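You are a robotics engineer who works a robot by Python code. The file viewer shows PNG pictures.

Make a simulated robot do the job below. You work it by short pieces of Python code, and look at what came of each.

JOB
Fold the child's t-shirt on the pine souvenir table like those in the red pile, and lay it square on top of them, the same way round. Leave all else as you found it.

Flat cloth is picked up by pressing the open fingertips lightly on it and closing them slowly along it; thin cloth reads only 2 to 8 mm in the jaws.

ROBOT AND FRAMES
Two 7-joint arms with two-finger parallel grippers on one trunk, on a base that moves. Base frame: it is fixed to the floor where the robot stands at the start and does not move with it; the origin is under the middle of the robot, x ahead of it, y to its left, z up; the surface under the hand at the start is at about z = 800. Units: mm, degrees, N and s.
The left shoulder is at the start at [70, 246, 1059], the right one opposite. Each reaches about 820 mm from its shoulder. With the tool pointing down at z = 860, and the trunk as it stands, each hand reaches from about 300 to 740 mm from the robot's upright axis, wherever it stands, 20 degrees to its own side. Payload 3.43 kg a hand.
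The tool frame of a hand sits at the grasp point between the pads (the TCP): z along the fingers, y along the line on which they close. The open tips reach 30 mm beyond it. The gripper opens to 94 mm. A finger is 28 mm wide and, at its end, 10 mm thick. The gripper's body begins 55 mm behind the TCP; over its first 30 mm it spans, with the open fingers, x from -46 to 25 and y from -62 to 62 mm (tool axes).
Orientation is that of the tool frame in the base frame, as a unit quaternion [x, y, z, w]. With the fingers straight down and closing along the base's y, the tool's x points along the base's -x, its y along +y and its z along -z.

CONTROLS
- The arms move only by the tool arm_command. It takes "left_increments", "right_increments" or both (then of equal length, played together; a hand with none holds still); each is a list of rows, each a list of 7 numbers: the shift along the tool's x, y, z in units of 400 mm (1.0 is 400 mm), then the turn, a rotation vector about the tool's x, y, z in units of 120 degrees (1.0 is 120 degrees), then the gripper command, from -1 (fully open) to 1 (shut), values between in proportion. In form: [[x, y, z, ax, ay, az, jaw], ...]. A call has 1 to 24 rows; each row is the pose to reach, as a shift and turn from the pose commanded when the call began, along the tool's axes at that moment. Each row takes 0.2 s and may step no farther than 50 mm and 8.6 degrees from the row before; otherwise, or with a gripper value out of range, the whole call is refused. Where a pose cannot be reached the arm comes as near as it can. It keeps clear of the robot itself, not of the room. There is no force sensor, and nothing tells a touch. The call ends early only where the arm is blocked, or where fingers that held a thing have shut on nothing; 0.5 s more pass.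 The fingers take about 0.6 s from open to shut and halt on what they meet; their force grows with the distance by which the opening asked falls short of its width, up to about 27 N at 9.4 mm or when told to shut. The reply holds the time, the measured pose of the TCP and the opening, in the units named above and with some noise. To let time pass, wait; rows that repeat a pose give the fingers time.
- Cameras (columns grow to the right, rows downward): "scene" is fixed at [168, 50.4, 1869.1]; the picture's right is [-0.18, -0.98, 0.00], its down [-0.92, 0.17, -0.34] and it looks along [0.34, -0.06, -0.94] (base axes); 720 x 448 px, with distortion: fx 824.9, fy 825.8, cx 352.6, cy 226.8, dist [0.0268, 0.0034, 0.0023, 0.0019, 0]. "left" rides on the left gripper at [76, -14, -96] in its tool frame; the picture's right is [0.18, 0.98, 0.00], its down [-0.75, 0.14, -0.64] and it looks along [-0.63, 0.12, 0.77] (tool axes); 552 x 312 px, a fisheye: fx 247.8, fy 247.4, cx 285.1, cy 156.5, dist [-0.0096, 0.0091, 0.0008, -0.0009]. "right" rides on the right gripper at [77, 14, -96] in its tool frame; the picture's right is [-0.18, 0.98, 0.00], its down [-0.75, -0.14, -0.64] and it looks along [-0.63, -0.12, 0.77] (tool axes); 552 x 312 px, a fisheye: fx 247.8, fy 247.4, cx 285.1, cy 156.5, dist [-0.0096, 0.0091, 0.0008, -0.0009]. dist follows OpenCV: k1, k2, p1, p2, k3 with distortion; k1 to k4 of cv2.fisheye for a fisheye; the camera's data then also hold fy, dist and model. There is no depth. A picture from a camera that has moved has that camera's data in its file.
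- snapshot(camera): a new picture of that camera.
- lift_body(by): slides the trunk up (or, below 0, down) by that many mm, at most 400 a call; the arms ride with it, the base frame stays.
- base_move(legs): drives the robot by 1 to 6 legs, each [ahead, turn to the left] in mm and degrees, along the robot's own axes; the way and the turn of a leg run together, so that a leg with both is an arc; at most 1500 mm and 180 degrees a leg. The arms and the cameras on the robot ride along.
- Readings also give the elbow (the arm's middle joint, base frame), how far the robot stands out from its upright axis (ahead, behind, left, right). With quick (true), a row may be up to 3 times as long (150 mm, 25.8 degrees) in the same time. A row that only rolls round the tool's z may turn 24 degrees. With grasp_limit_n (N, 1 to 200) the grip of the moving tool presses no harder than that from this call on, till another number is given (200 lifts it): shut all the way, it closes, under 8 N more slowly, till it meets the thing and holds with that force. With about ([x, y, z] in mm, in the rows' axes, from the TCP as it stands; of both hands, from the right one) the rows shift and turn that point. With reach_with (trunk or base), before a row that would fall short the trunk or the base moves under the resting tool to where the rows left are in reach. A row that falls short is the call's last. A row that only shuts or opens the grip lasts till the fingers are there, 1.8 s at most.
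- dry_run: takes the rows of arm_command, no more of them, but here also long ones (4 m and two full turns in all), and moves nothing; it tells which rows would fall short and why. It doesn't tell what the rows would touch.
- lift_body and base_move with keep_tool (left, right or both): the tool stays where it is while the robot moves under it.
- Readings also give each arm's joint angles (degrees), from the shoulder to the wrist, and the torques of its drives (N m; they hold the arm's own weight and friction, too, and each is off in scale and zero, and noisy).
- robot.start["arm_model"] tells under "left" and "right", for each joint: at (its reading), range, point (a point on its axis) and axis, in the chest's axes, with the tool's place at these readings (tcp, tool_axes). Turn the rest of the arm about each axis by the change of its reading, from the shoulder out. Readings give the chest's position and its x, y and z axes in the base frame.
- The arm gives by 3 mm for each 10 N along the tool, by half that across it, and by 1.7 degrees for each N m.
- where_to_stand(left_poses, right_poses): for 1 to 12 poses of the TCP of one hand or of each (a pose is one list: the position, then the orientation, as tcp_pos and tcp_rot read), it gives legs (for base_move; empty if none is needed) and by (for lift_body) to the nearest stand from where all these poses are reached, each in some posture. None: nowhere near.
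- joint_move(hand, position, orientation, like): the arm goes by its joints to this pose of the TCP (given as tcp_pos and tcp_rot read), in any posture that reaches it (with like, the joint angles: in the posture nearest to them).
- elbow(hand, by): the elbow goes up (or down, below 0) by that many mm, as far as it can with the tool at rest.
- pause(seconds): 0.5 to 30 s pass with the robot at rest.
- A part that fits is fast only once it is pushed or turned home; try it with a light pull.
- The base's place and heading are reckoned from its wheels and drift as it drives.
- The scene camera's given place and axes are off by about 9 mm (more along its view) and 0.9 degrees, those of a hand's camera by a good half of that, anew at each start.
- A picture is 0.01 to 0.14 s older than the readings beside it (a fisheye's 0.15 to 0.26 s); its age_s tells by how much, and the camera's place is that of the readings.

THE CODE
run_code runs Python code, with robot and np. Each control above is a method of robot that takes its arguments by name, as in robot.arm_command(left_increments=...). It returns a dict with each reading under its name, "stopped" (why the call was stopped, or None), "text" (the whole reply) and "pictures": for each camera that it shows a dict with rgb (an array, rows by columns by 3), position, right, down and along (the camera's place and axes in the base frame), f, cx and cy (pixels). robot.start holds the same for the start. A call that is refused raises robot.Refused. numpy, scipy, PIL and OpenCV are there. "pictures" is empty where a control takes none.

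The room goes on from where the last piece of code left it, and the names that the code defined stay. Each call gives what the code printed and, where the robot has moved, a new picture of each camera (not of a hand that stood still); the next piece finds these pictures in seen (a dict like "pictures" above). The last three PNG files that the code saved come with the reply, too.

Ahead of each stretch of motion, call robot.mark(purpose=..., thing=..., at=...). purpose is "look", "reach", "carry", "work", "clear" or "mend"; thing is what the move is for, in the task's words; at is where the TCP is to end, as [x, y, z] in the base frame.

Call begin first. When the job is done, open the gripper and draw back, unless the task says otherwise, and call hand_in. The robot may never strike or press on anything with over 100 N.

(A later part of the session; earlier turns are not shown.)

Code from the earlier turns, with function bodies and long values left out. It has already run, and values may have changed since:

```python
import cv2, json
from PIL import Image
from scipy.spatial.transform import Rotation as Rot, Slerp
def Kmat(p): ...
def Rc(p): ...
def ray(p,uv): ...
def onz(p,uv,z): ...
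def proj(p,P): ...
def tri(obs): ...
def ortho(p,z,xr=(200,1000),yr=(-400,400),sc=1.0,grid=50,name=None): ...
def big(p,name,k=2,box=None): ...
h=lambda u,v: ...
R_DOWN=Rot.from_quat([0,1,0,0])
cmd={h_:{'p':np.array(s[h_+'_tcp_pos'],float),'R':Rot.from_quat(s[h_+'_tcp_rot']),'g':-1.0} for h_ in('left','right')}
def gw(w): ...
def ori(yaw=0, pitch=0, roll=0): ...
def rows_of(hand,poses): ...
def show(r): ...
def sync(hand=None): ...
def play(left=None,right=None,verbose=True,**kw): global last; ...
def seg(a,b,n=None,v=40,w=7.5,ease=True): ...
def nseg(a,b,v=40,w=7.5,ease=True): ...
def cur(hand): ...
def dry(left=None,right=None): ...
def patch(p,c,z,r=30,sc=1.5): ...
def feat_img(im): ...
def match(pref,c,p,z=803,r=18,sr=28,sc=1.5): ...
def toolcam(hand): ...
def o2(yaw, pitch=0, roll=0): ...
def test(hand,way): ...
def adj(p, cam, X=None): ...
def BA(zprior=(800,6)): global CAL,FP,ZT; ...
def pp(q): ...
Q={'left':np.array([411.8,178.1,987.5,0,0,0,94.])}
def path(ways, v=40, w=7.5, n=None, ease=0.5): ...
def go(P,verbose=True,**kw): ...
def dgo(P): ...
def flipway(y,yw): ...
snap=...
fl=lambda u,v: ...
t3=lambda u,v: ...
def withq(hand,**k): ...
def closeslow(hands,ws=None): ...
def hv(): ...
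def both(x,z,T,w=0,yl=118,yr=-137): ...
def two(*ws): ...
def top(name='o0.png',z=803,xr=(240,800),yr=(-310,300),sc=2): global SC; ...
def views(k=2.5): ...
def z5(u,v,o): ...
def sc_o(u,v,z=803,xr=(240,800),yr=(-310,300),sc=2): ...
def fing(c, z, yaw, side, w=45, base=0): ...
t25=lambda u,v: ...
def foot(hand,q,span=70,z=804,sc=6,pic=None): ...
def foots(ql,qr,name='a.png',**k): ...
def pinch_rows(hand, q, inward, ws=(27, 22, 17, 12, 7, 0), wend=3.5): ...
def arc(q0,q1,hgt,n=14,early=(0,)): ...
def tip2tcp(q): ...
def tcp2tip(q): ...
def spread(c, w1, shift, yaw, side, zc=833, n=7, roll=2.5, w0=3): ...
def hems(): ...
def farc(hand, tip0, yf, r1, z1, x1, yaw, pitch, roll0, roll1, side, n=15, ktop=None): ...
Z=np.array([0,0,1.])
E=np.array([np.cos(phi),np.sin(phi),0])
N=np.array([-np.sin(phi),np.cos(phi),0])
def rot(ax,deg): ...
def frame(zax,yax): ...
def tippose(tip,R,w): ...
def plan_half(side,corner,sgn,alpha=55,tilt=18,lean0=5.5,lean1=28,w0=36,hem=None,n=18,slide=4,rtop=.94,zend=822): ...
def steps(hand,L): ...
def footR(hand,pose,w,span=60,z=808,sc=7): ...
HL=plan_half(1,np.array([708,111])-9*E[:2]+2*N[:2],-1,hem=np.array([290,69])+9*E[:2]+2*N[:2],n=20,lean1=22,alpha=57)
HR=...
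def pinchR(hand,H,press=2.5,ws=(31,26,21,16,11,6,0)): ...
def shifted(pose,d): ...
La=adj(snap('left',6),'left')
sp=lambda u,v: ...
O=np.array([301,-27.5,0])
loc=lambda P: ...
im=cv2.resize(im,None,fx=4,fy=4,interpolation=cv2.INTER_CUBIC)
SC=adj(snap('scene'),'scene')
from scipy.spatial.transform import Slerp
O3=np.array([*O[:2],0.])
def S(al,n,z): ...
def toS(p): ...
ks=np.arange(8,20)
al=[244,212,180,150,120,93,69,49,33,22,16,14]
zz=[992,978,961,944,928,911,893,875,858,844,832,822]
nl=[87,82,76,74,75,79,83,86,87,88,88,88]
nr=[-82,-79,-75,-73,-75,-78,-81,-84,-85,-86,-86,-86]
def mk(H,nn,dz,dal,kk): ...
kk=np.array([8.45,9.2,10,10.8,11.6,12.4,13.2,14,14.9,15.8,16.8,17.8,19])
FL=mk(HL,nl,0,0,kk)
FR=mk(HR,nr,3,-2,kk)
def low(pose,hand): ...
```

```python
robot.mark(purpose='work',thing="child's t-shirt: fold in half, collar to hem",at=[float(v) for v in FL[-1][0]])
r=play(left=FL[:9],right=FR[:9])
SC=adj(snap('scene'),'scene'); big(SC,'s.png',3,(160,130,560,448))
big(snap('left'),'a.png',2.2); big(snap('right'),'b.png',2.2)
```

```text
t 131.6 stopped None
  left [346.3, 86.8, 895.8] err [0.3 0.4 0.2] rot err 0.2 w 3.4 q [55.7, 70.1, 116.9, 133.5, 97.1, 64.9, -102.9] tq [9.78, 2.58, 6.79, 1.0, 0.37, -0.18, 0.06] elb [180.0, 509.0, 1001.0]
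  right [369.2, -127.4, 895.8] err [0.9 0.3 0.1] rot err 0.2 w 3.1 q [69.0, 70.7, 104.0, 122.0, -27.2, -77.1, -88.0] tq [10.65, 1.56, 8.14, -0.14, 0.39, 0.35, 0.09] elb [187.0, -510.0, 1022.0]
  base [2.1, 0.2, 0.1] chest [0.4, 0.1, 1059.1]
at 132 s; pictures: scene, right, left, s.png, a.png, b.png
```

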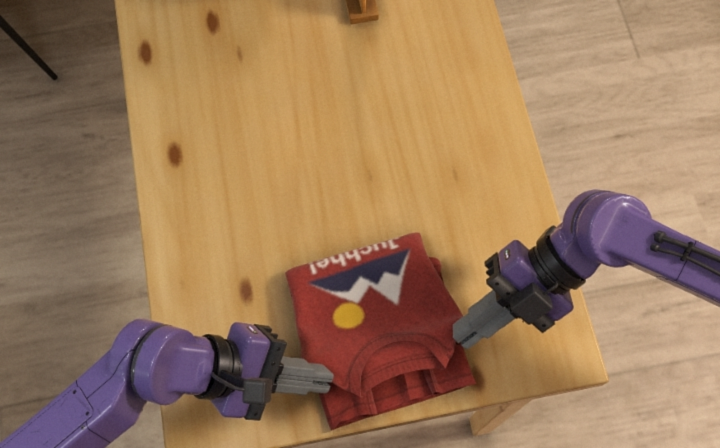

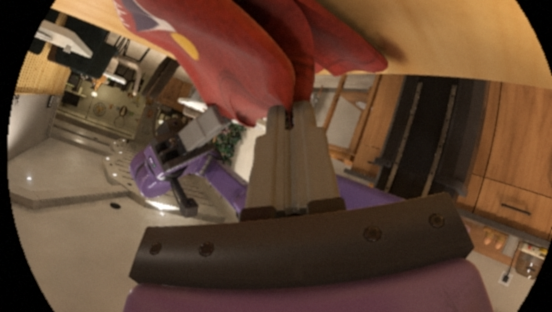

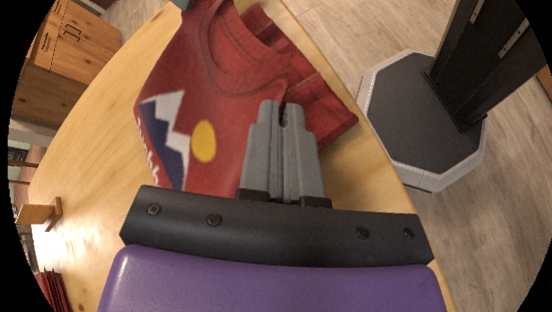

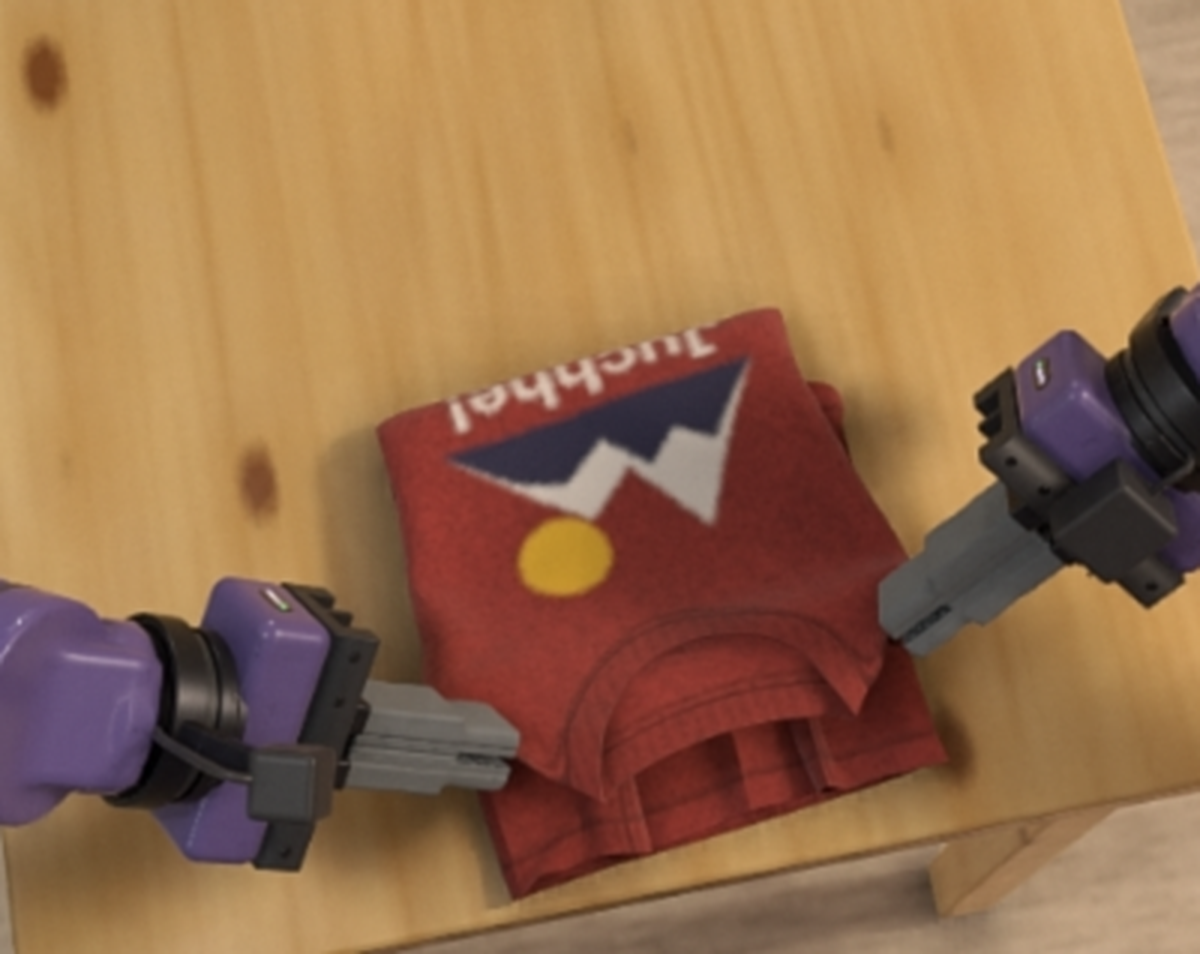

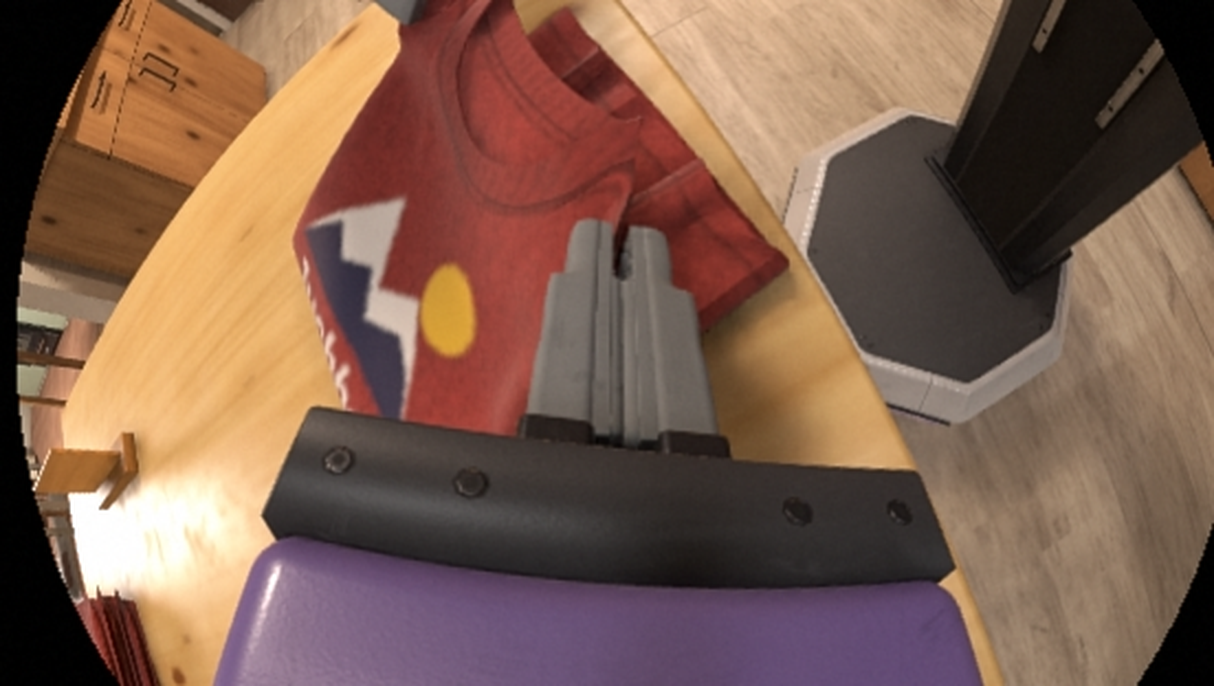

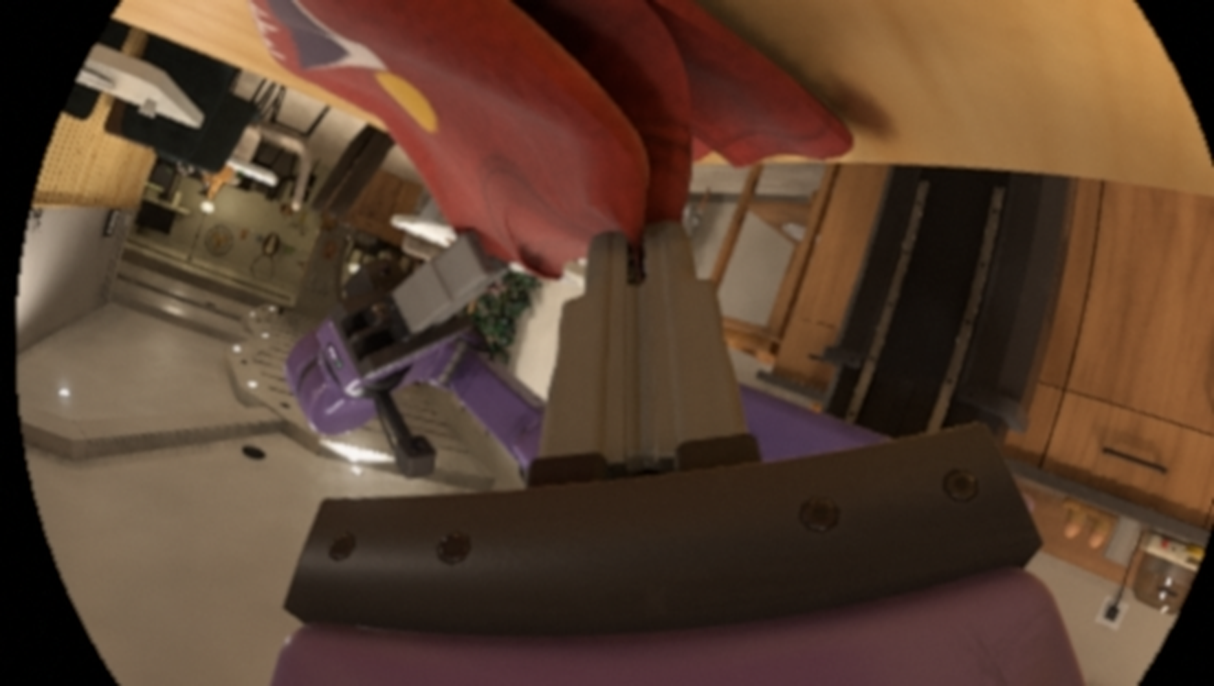

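```python
def sortho(p,z,ar=(-70,300),nr_=(-180,180),sc=3,name='o0.png',grid=50):
    a=np.arange(ar[1],ar[0],-1/sc); n=np.arange(nr_[1],nr_[0],-1/sc)
    A,Nn=np.meshgrid(a,n,indexing='ij')
    P=O3[None]+A.reshape(-1,1)*E+Nn.reshape(-1,1)*N+Z*z
    uv=proj(p,P).reshape(A.shape+(2,)).astype(np.float32)
    im=cv2.remap(p['rgb'],uv[...,0],uv[...,1],cv2.INTER_CUBIC).copy(); ov=im.copy()
    for x in range(int(np.ceil(ar[0]/grid))*grid,ar[1],grid):
        r=int(round((ar[1]-x)*sc)); cv2.line(ov,(0,r),(im.shape[1],r),(0,255,255),1)
        for I in(im,ov): cv2.putText(I,str(x),(2,r-2),0,0.5,(255,255,255),1)
    for y in range(int(np.ceil(nr_[0]/grid))*grid,nr_[1],grid):
        c=int(round((nr_[1]-y)*sc)); cv2.line(ov,(c,0),(c,im.shape[0]),(0,255,255),1)
        for I in(im,ov): cv2.putText(I,str(y),(c+2,14),0,0.5,(255,255,255),1)
    im=cv2.addWeighted(im,0.75,ov,0.25,0); Image.fromarray(im).save(name); return im
sortho(SC,875,name='o1.png'); sortho(SC,808,name='o0.png')
LC=adj(snap('left'),'left')
for nm,s_,l_ in [('left collar pt',(603,800),(640,120)),('right collar pt',(857,712),(510,-5))]:
    X,e=tri([(SC,[160+s_[0]/3,130+s_[1]/3]),(LC,[l_[0]/2.2,l_[1]/2.2])]); print(nm,toS(X),e)
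for h in('left','right'): print(h,toS(cmd[h]['p']+30*cmd[h]['R'].apply(Z)))
```

```text
left collar pt [ 17.8  50.8 876.7] [1.0, 1.0]
right collar pt [ 21.5 -58.2 867. ] [0.9, 0.9]
left [ 51.   85.7 876.8]
right [ 49.7 -83.7 877.9]
at 132 s; pictures: o1.png, o0.png
```

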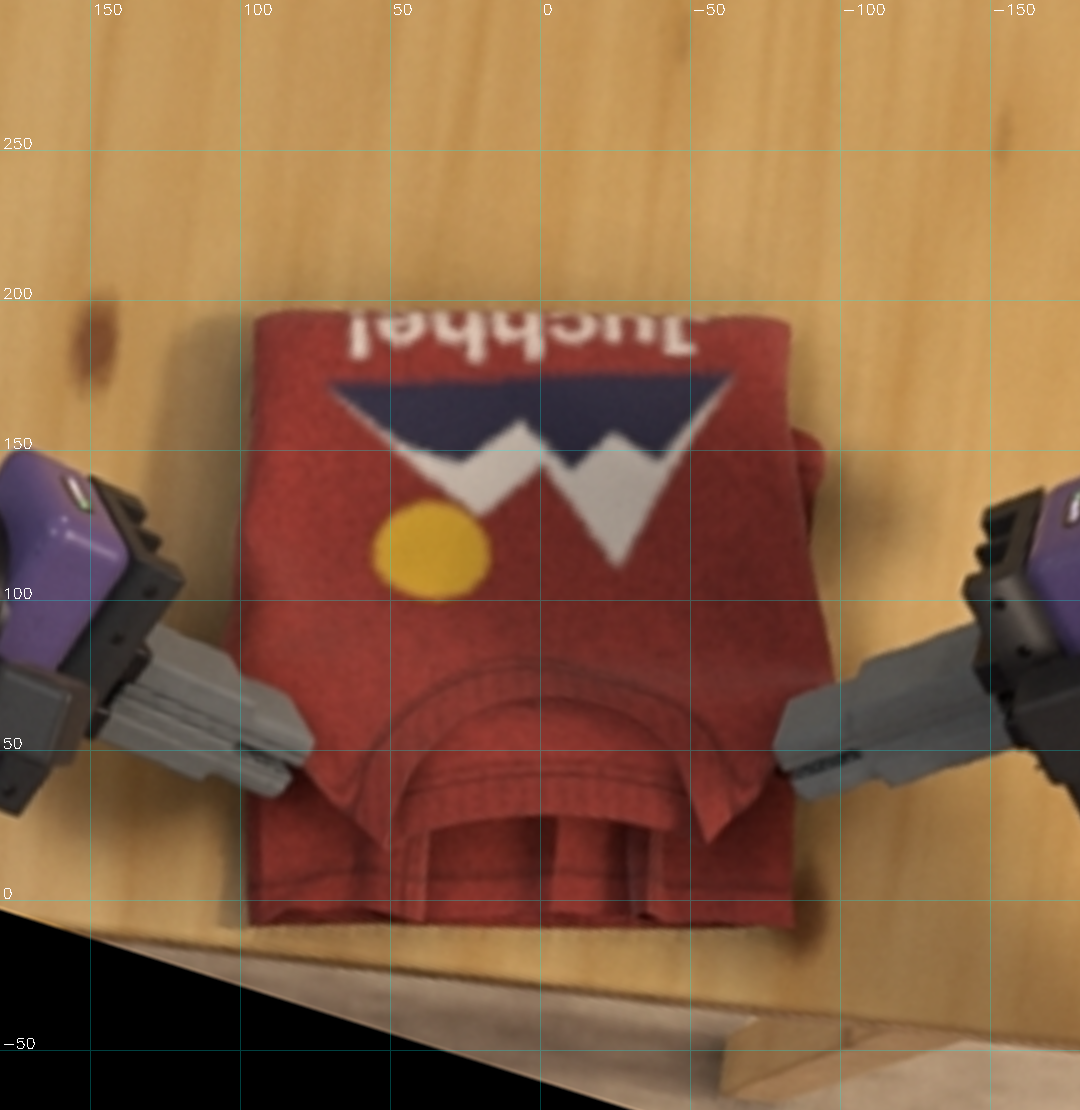

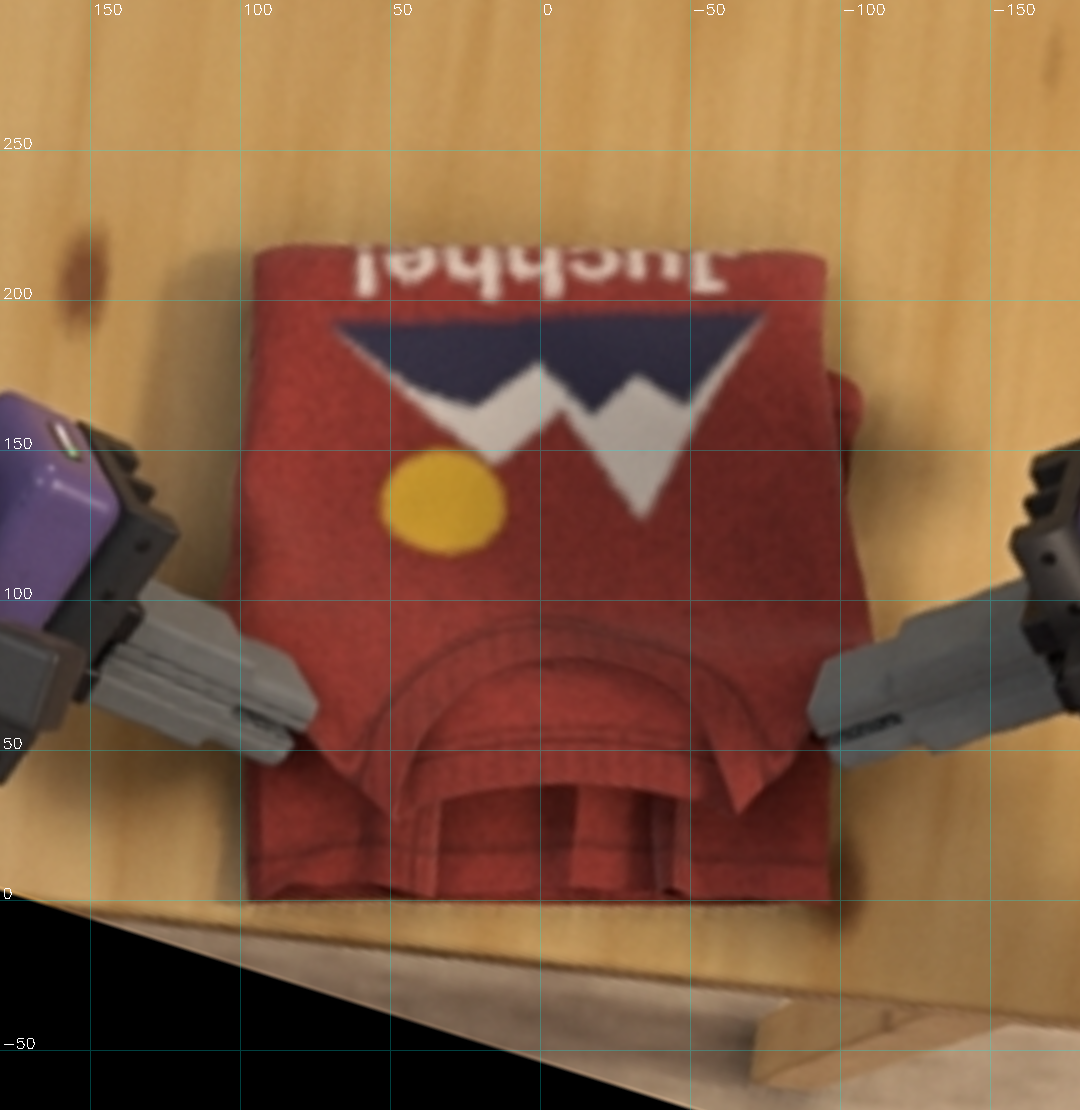

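```python
def mk2(H,pts,kk):
    sl=Slerp(ks,Rot.concatenate([H['fold'][k][1] for k in ks]))
    return [tippose(S(*p),sl(k),0) for p,k in zip(pts,kk)]
kk2=[15.7,16.5,17.3,18,18.4]
FL2=mk2(HL,[(36,86,864),(23,86,850),(14,86,838),(9,86,829),(7,86,824)],kk2)
FR2=mk2(HR,[(35,-84,864),(22,-85,850),(13,-85,838),(8,-85,829),(6,-85,824)],kk2)
print(steps('left',FL2),steps('right',FR2),[low(p,'left') for p in FL2],[low(p,'right') for p in FR2])
d=dry(left=FL2,right=FR2)
if 'every row' in d['text']:
    r=play(left=FL2,right=FR2)
    SC=adj(snap('scene'),'scene'); sortho(SC,818,name='o0.png')
    big(snap('left'),'a.png',2.2); big(snap('right'),'b.png',2.2)
```

```text
[18.9  6. ] [19.3  6. ] [869, 864, 861, 859, 857] [869, 869, 864, 861, 859]
every row is in reach
t 133.8 stopped None
  left [300.5, 73.0, 849.3] err [ 1.1 -1.1 -0.4] rot err 0.1 w 3.4 q [62.0, 63.1, 106.4, 143.9, 62.8, 76.7, -88.6] tq [8.31, 1.05, 5.51, 1.79, 0.15, -0.13, 0.03] elb [212.0, 492.0, 992.0]
  right [321.0, -127.1, 849.3] err [0.3 0.3 0.3] rot err 0.1 w 3.1 q [68.2, 73.6, 101.6, 137.8, -55.9, -75.0, -78.3] tq [8.24, 1.65, 7.12, 0.18, 0.14, 0.28, 0.06] elb [174.0, -516.0, 1023.0]
  base [2.1, 0.2, 0.1] chest [0.1, -0.0, 1058.4]
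at 135 s; pictures: scene, right, left, o0.png, a.png, b.png
```

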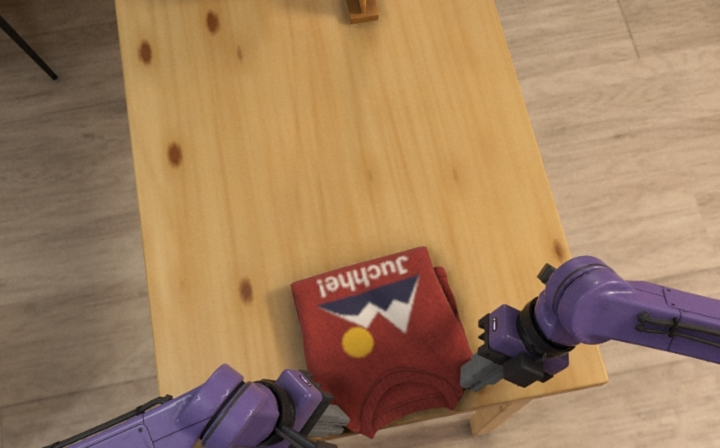

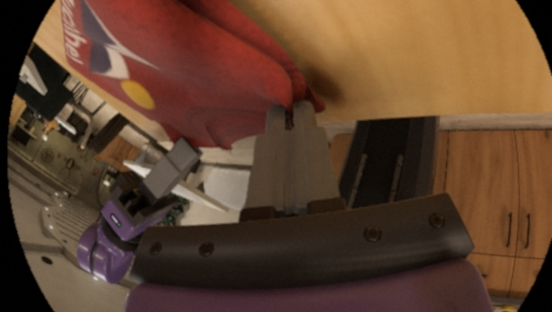

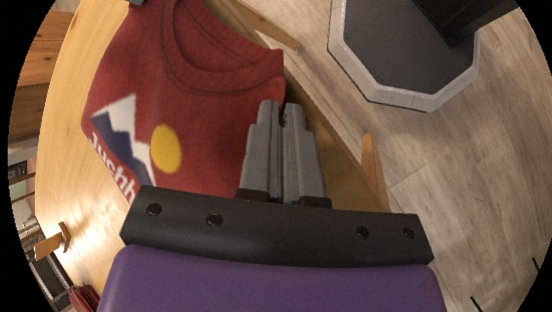

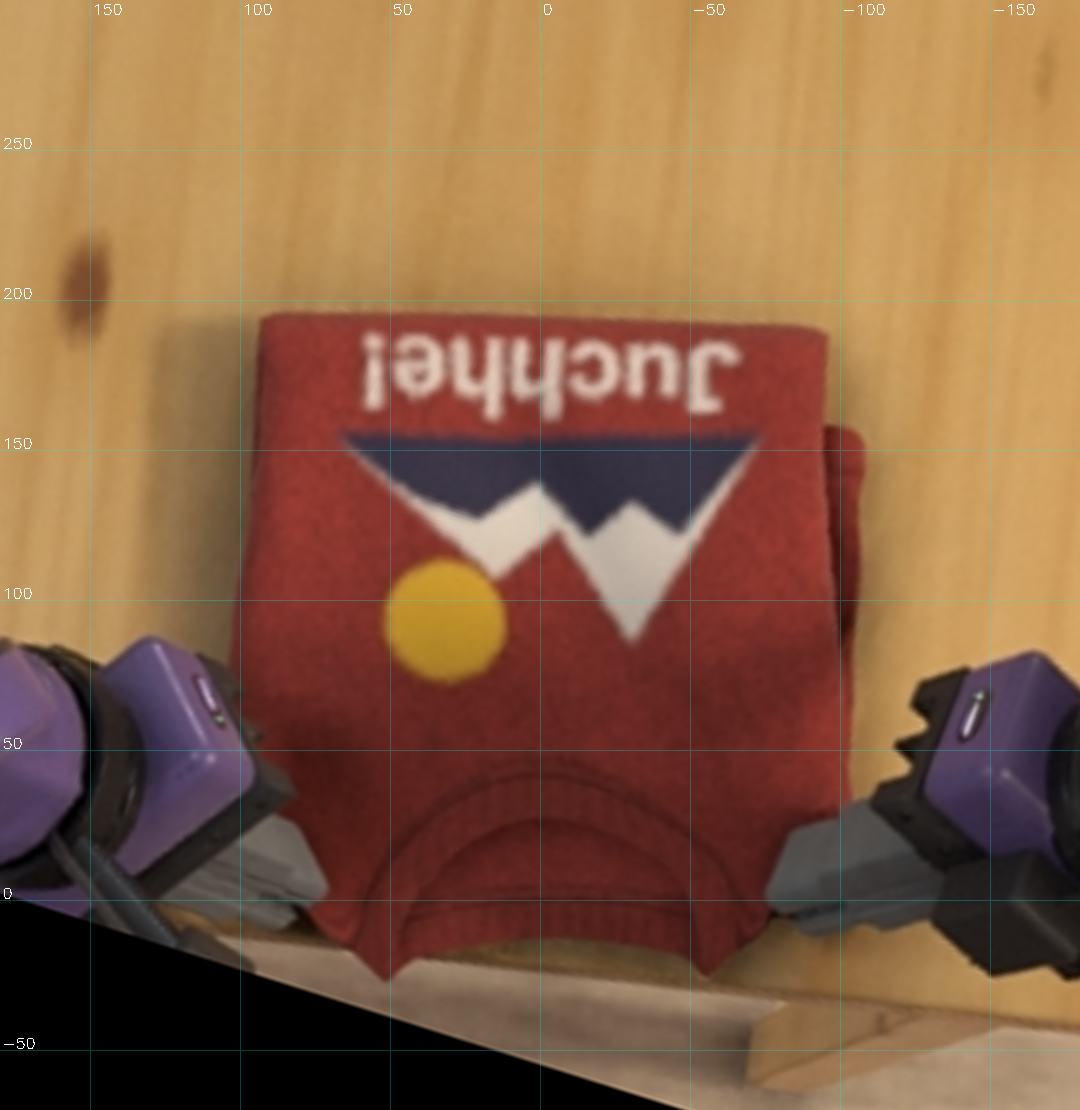

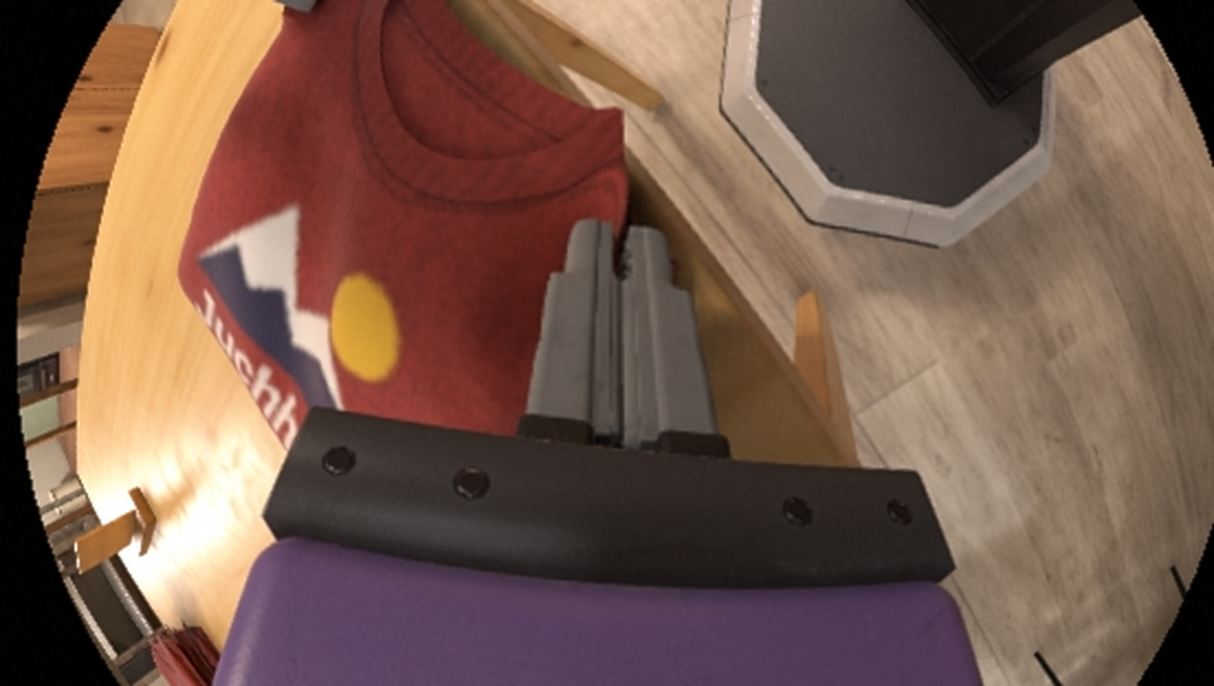

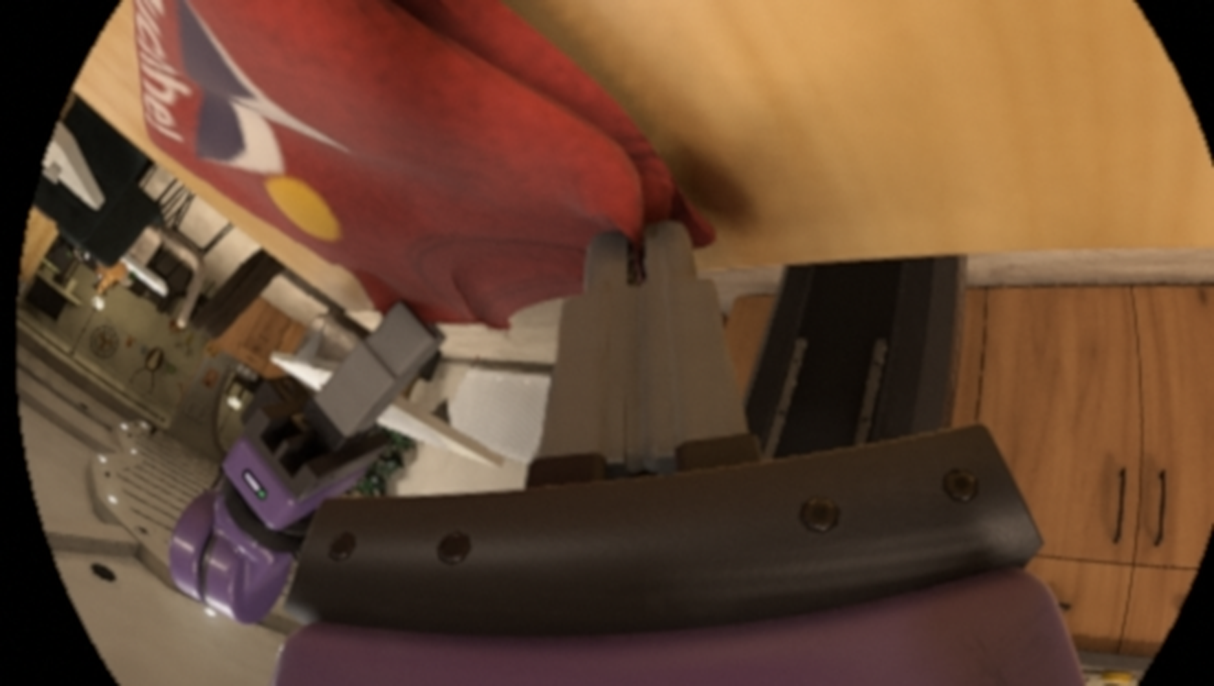

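```python
def back(hand,d,w,dz=0):
    p,R,g=cur(hand); return (p-R.apply(Z)*d+Z*dz,R,gw(w))
def Qof(hand):
    e=(cmd[hand]['R']*R_DOWN.inv()).as_euler('zxy',degrees=True); return np.array([*cmd[hand]['p'],e[0],-e[2],e[1],(1-cmd[hand]['g'])*47])
print(Qof('left'),Qof('right'))
RL=[back('left',d,w) for d,w in[(0.7,10),(1.5,16),(3,18),(9,18),(22,18),(42,18),(58,18)]]
RR=[back('right',d,w) for d,w in[(0.7,10),(1.5,16),(3,18),(9,18),(22,18),(42,18),(58,18)]]
d=dry(left=RL,right=RR)
if 'every row' in d['text']:
    robot.mark(purpose='clear',thing="child's t-shirt",at=[float(v) for v in RL[-1][0]])
    r=play(left=RL,right=RR)
    SC=adj(snap('scene'),'scene'); sortho(SC,818,name='o0.png')
    big(snap('left'),'a.png',2.2); big(snap('right'),'b.png',2.2)
```

```text
[299.44475045  74.11161791 849.74279079  35.72669324  -2.39058079
 -30.81336033   0.        ] [ 320.73267949 -127.37943099  848.96096916  159.90784259   -9.76367524
   32.40716536    0.        ]
left hand would fall short: row 4, 5, 6, 7 (row 4: joint 4 at its end (1 is at the shoulder); short by 7.0 mm and 0.0 degrees; the last pose is in reach with the trunk moved by -100.0 mm; with reach_with the robot looks for a place from which the rows are in reach)
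at 138 s; pictures: scene
```

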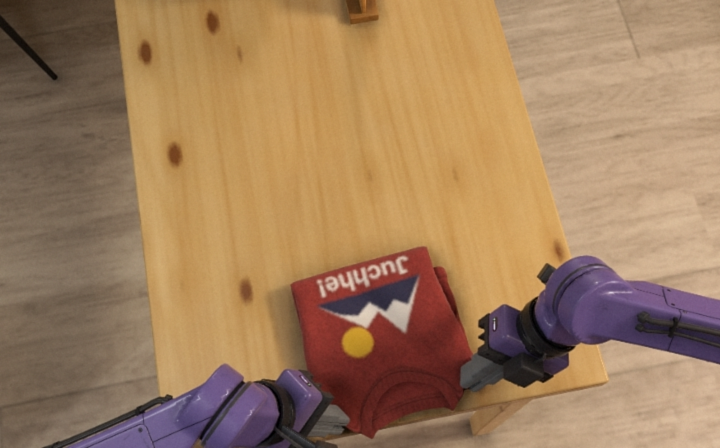

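```python
Q['left']=Qof('left'); Q['right']=Qof('right')
def qb(hand,d,w,**k):
    q=Q[hand].copy(); q[:3]-=cmd[hand]['R'].apply(Z)*d; q[6]=w; return q
def qtip(hand,d,w,yaw,pitch,roll,ex=(0,0,0)):
    tip=cmd[hand]['p']+cmd[hand]['R'].apply(Z)*(30-d)+np.array(ex); return tip2tcp([*tip,yaw,pitch,roll,w])
yl,pl,rl=Q['left'][3:6]; yr_,pr,rr=Q['right'][3:6]
PL=np.array([qtip('left',0.7,10,yl,pl-.3,rl+.3),qtip('left',1.5,16,yl,pl-.6,rl+.6),qtip('left',3,18,yl,pl-1,rl+1),qtip('left',9,18,yl,pl-2.5,rl+3),
   qtip('left',22,18,yl+2,pl-4,rl+7),qtip('left',42,18,yl+6,pl-4,rl+13,(5,3,0)),qtip('left',62,18,yl+11,pl-3,rl+18,(14,14,0)),qtip('left',72,18,yl+15,pl-2,rl+22,(22,24,0))])
PR=np.array([qb('right',d,w) for d,w in[(0.7,10),(1.5,16),(3,18),(9,18),(22,18),(40,18),(55,18),(62,18)]])
P={'left':PL,'right':PR}
print(steps('left',[pp(q) for q in PL]))
d=dgo(P)
if 'every row' in d['text']:
    robot.mark(purpose='clear',thing="child's t-shirt",at=[float(v) for v in PL[-1][:3]])
    r=go(P)
    SC=adj(snap('scene'),'scene'); sortho(SC,818,name='o0.png')
    big(snap('left'),'a.png',2.2); big(snap('right'),'b.png',2.2)
```

```text
[27.5  7.2]
every row is in reach
t 142.3 stopped None
  left [324.3, 123.9, 915.6] err [-0.9 -0.3  0.3] rot err 0.2 w 16.4 q [84.2, 56.8, 104.7, 136.9, 64.8, 110.9, -84.2] tq [10.87, -0.76, 6.17, -0.97, 0.05, -0.04, 0.05] elb [252.0, 473.0, 1048.0]
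  right [329.6, -160.3, 900.5] err [-0.   0.3 -0. ] rot err 0.1 w 16.2 q [75.1, 79.8, 105.3, 137.0, -41.4, -83.3, -80.1] tq [8.38, 0.69, 7.44, -1.12, 0.34, 0.46, 0.1] elb [149.0, -526.0, 1046.0]
  base [2.1, 0.2, 0.1] chest [0.1, -0.0, 1058.3]
at 142 s; pictures: scene, right, left, o0.png, a.png, b.png
```

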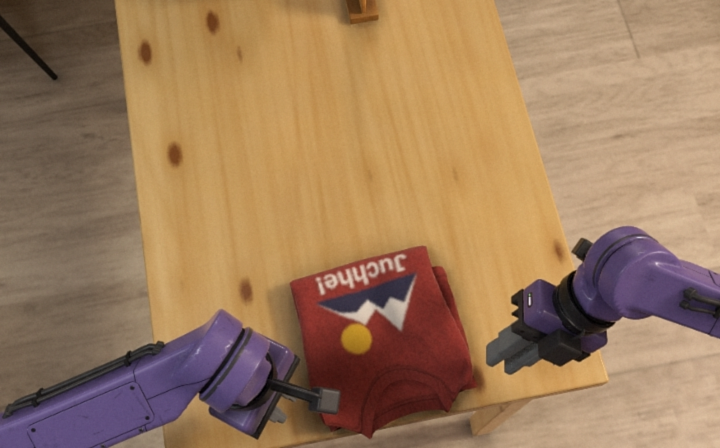

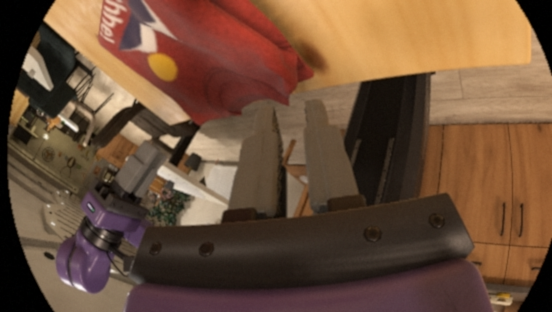

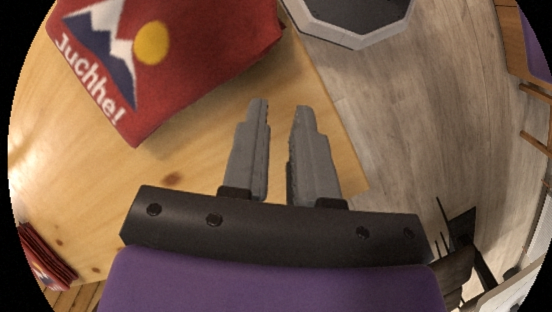

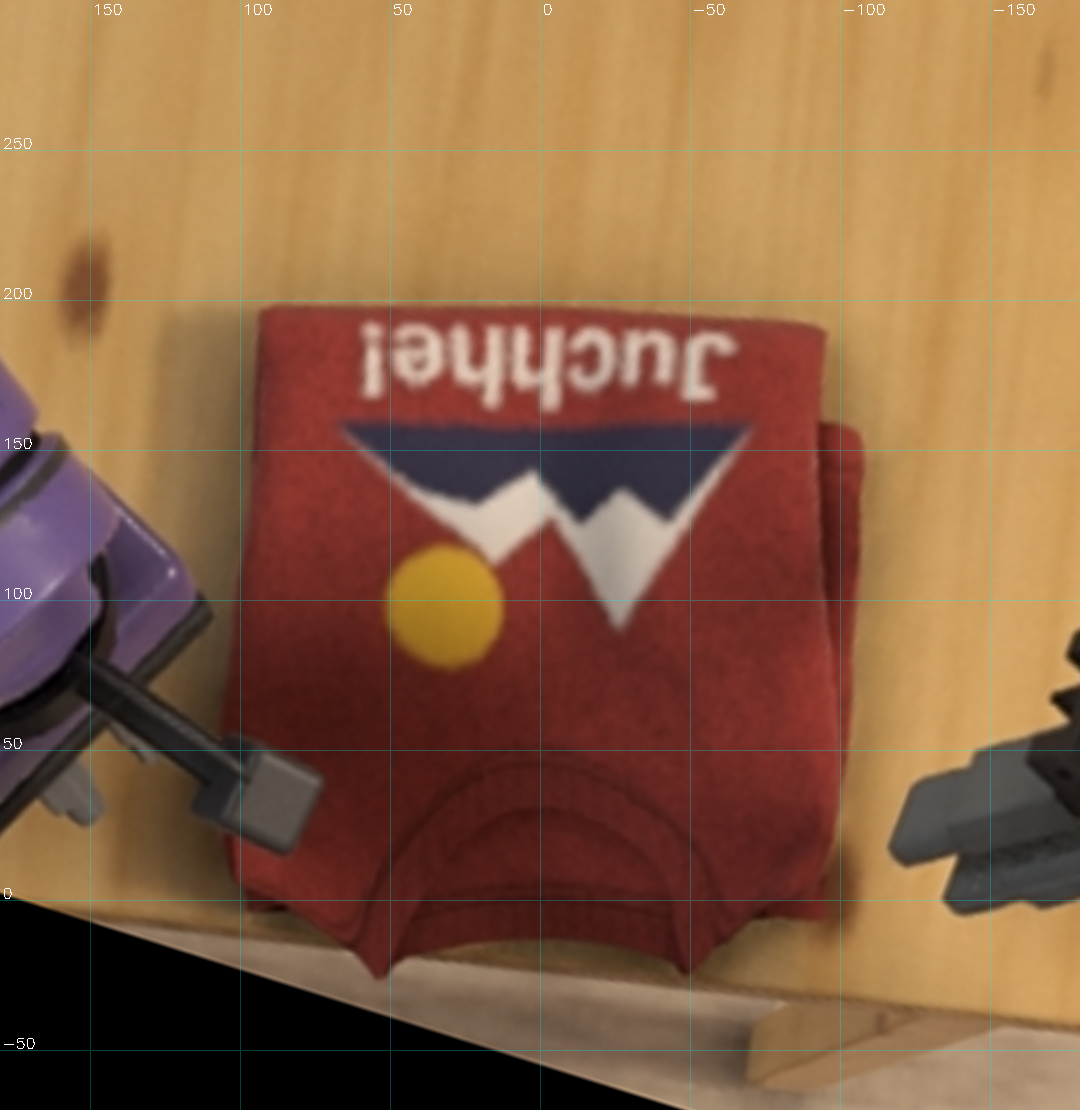

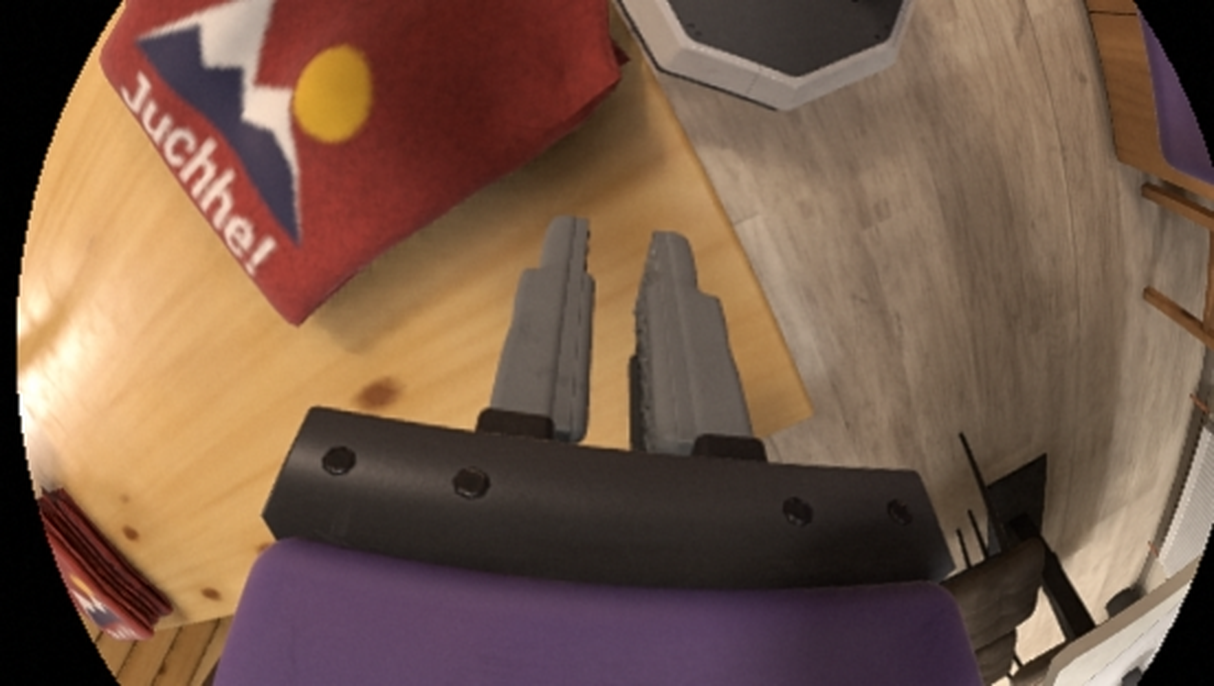

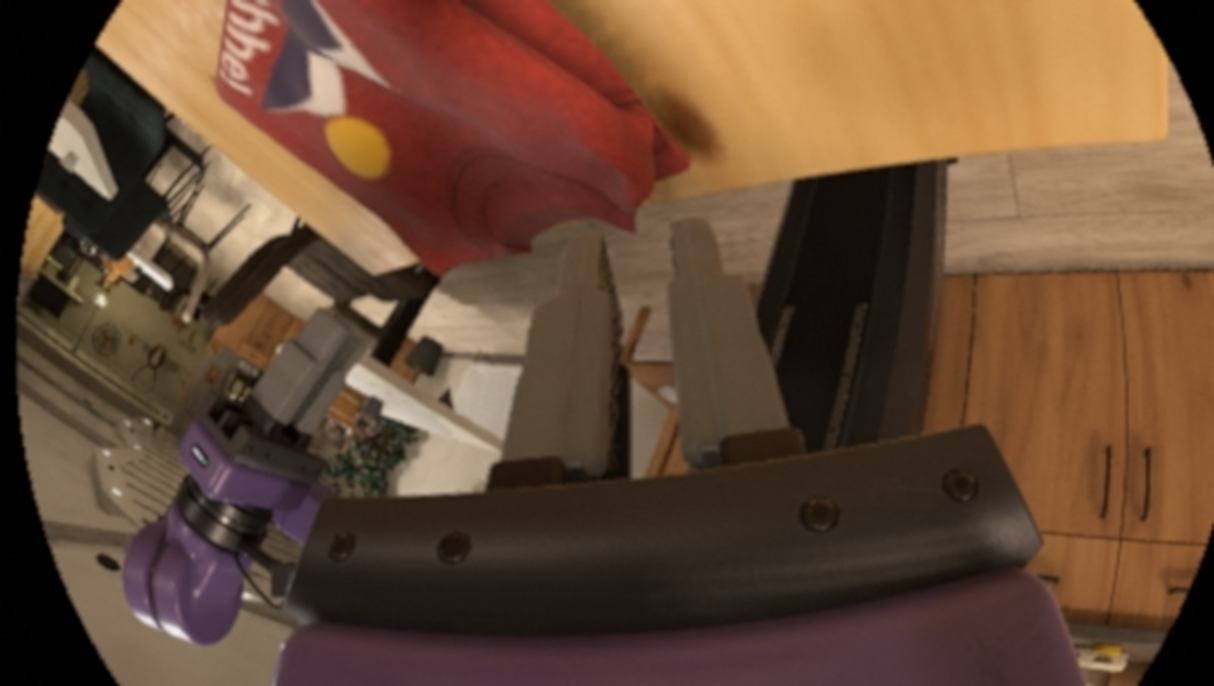

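```python
LC=adj(snap('left'),'left'); RC=adj(snap('right'),'right')
def sp(px,z=818): # ortho px -> scene uv
    return proj(SC,S(300-px[1]/3,180-px[0]/3,z))[0]
for nm,s_,l_,r_ in [('sun',(444,605),(332,93),(358,148)),('mtn L corner',(338,424),(300,246),(263,110)),('mtn R corner',(755,425),(135,40),None),('peak R',(620,632),None,(388,86)),('peak L',(495,564),(292,100),(345,112)),('fold L corner',(264,310),(298,325),(217,92)),('collar L',(382,978),None,(440,274)),('collar R',(690,975),None,(635,231)),('hem L',(250,910),(629,60),None),('hem R',(823,920),None,(689,163))]:
    obs=[(SC,sp(s_))]
    if l_: obs.append((LC,np.array(l_)/2.2))
    if r_: obs.append((RC,np.array(r_)/2.2))
    X,e=tri(obs); print(nm,toS(X),np.round(X),e)
```

```text
sun [ 97.5  33.4 826.6] [394.  17. 827.] [1.3, 0.9, 0.6]
mtn L corner [157.8  69.1 827. ] [450.  59. 827.] [2.2, 1.8, 1.7]
mtn R corner [156.4 -68.1 832.2] [464. -78. 832.] [2.3, 2.3]
peak R [ 95.5 -26.1 823. ] [399. -43. 823.] [7.1, 7.1]
peak L [113.7  18.4 823.1] [412.   3. 823.] [4.1, 3.7, 0.6]
fold L corner [195.3  94.  825. ] [485.  88. 825.] [2.1, 3.0, 2.7]
collar L [ -5.4  59.2 840.7] [289.  31. 841.] [23.3, 23.3]
collar R [-23.  -49.8 812.9] [284. -80. 813.] [1.7, 1.7]
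hem L [-7.000e-01  9.790e+01  7.958e+02] [289.  70. 796.] [1.2, 1.2]
hem R [ -4.1 -95.8 805.7] [ 308. -123.  806.] [1.4, 1.4]
at 142 s; pictures: none, as the robot has not moved
```

```python
p0=S(66,0,0)
P=path({'left':[[335,165,925,65,-2,-4,40],[338,180,925,75,0,0,55],[338,185,925,80,0,0,60]],
        'right':[[345,-95,905,175,-4,14,60],[p0[0]-2,p0[1]-8,888,185,0,1,90],[p0[0],p0[1],858,185.8,0,0,90]]},v=35,w=7)
# continue down to the light press
dn=np.array([[p0[0],p0[1],z,185.8,0,0,90] for z in(847,840,838)])
P['right']=np.vstack([P['right'],dn]); P['left']=np.vstack([P['left'],np.repeat(P['left'][-1:],3,0)])
print(len(P['left']),steps('left',[pp(q) for q in P['left']]),steps('right',[pp(q) for q in P['right']]))
d=dgo(P)
if 'every row' in d['text']:
    robot.mark(purpose='reach',thing="folded t-shirt: press to slide it",at=[float(p0[0]),float(p0[1]),838.])
    r=go(P)
    top(z=818,xr=(220,560),yr=(-200,150),sc=3)
    big(snap('left'),'a.png',2.2); big(snap('right'),'b.png',2.2)
```

```text
11 [13.9  5.9] [30.8  7.3]
every row is in reach
t 144.9 stopped None
  left [337.3, 184.7, 925.7] err [-0.7 -0.3  0.7] rot err 0.2 w 60.3 q [87.6, 64.3, 103.6, 138.4, 55.7, 122.2, -67.7] tq [10.47, 0.21, 6.34, -1.16, -0.01, -0.09, 0.03] elb [222.0, 495.0, 1063.0]
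  right [366.6, -19.5, 840.9] err [0.  0.6 2.9] rot err 0.1 w 89.8 q [83.7, 27.6, 90.3, 117.8, -60.8, -109.9, -60.2] tq [10.63, -0.22, 6.52, -0.3, -0.19, 0.07, 0.04] elb [339.0, -354.0, 1032.0]
  base [2.1, 0.2, 0.1] chest [-0.6, -0.1, 1062.1]
at 145 s; pictures: scene, right, left, o0.png, a.png, b.png
```

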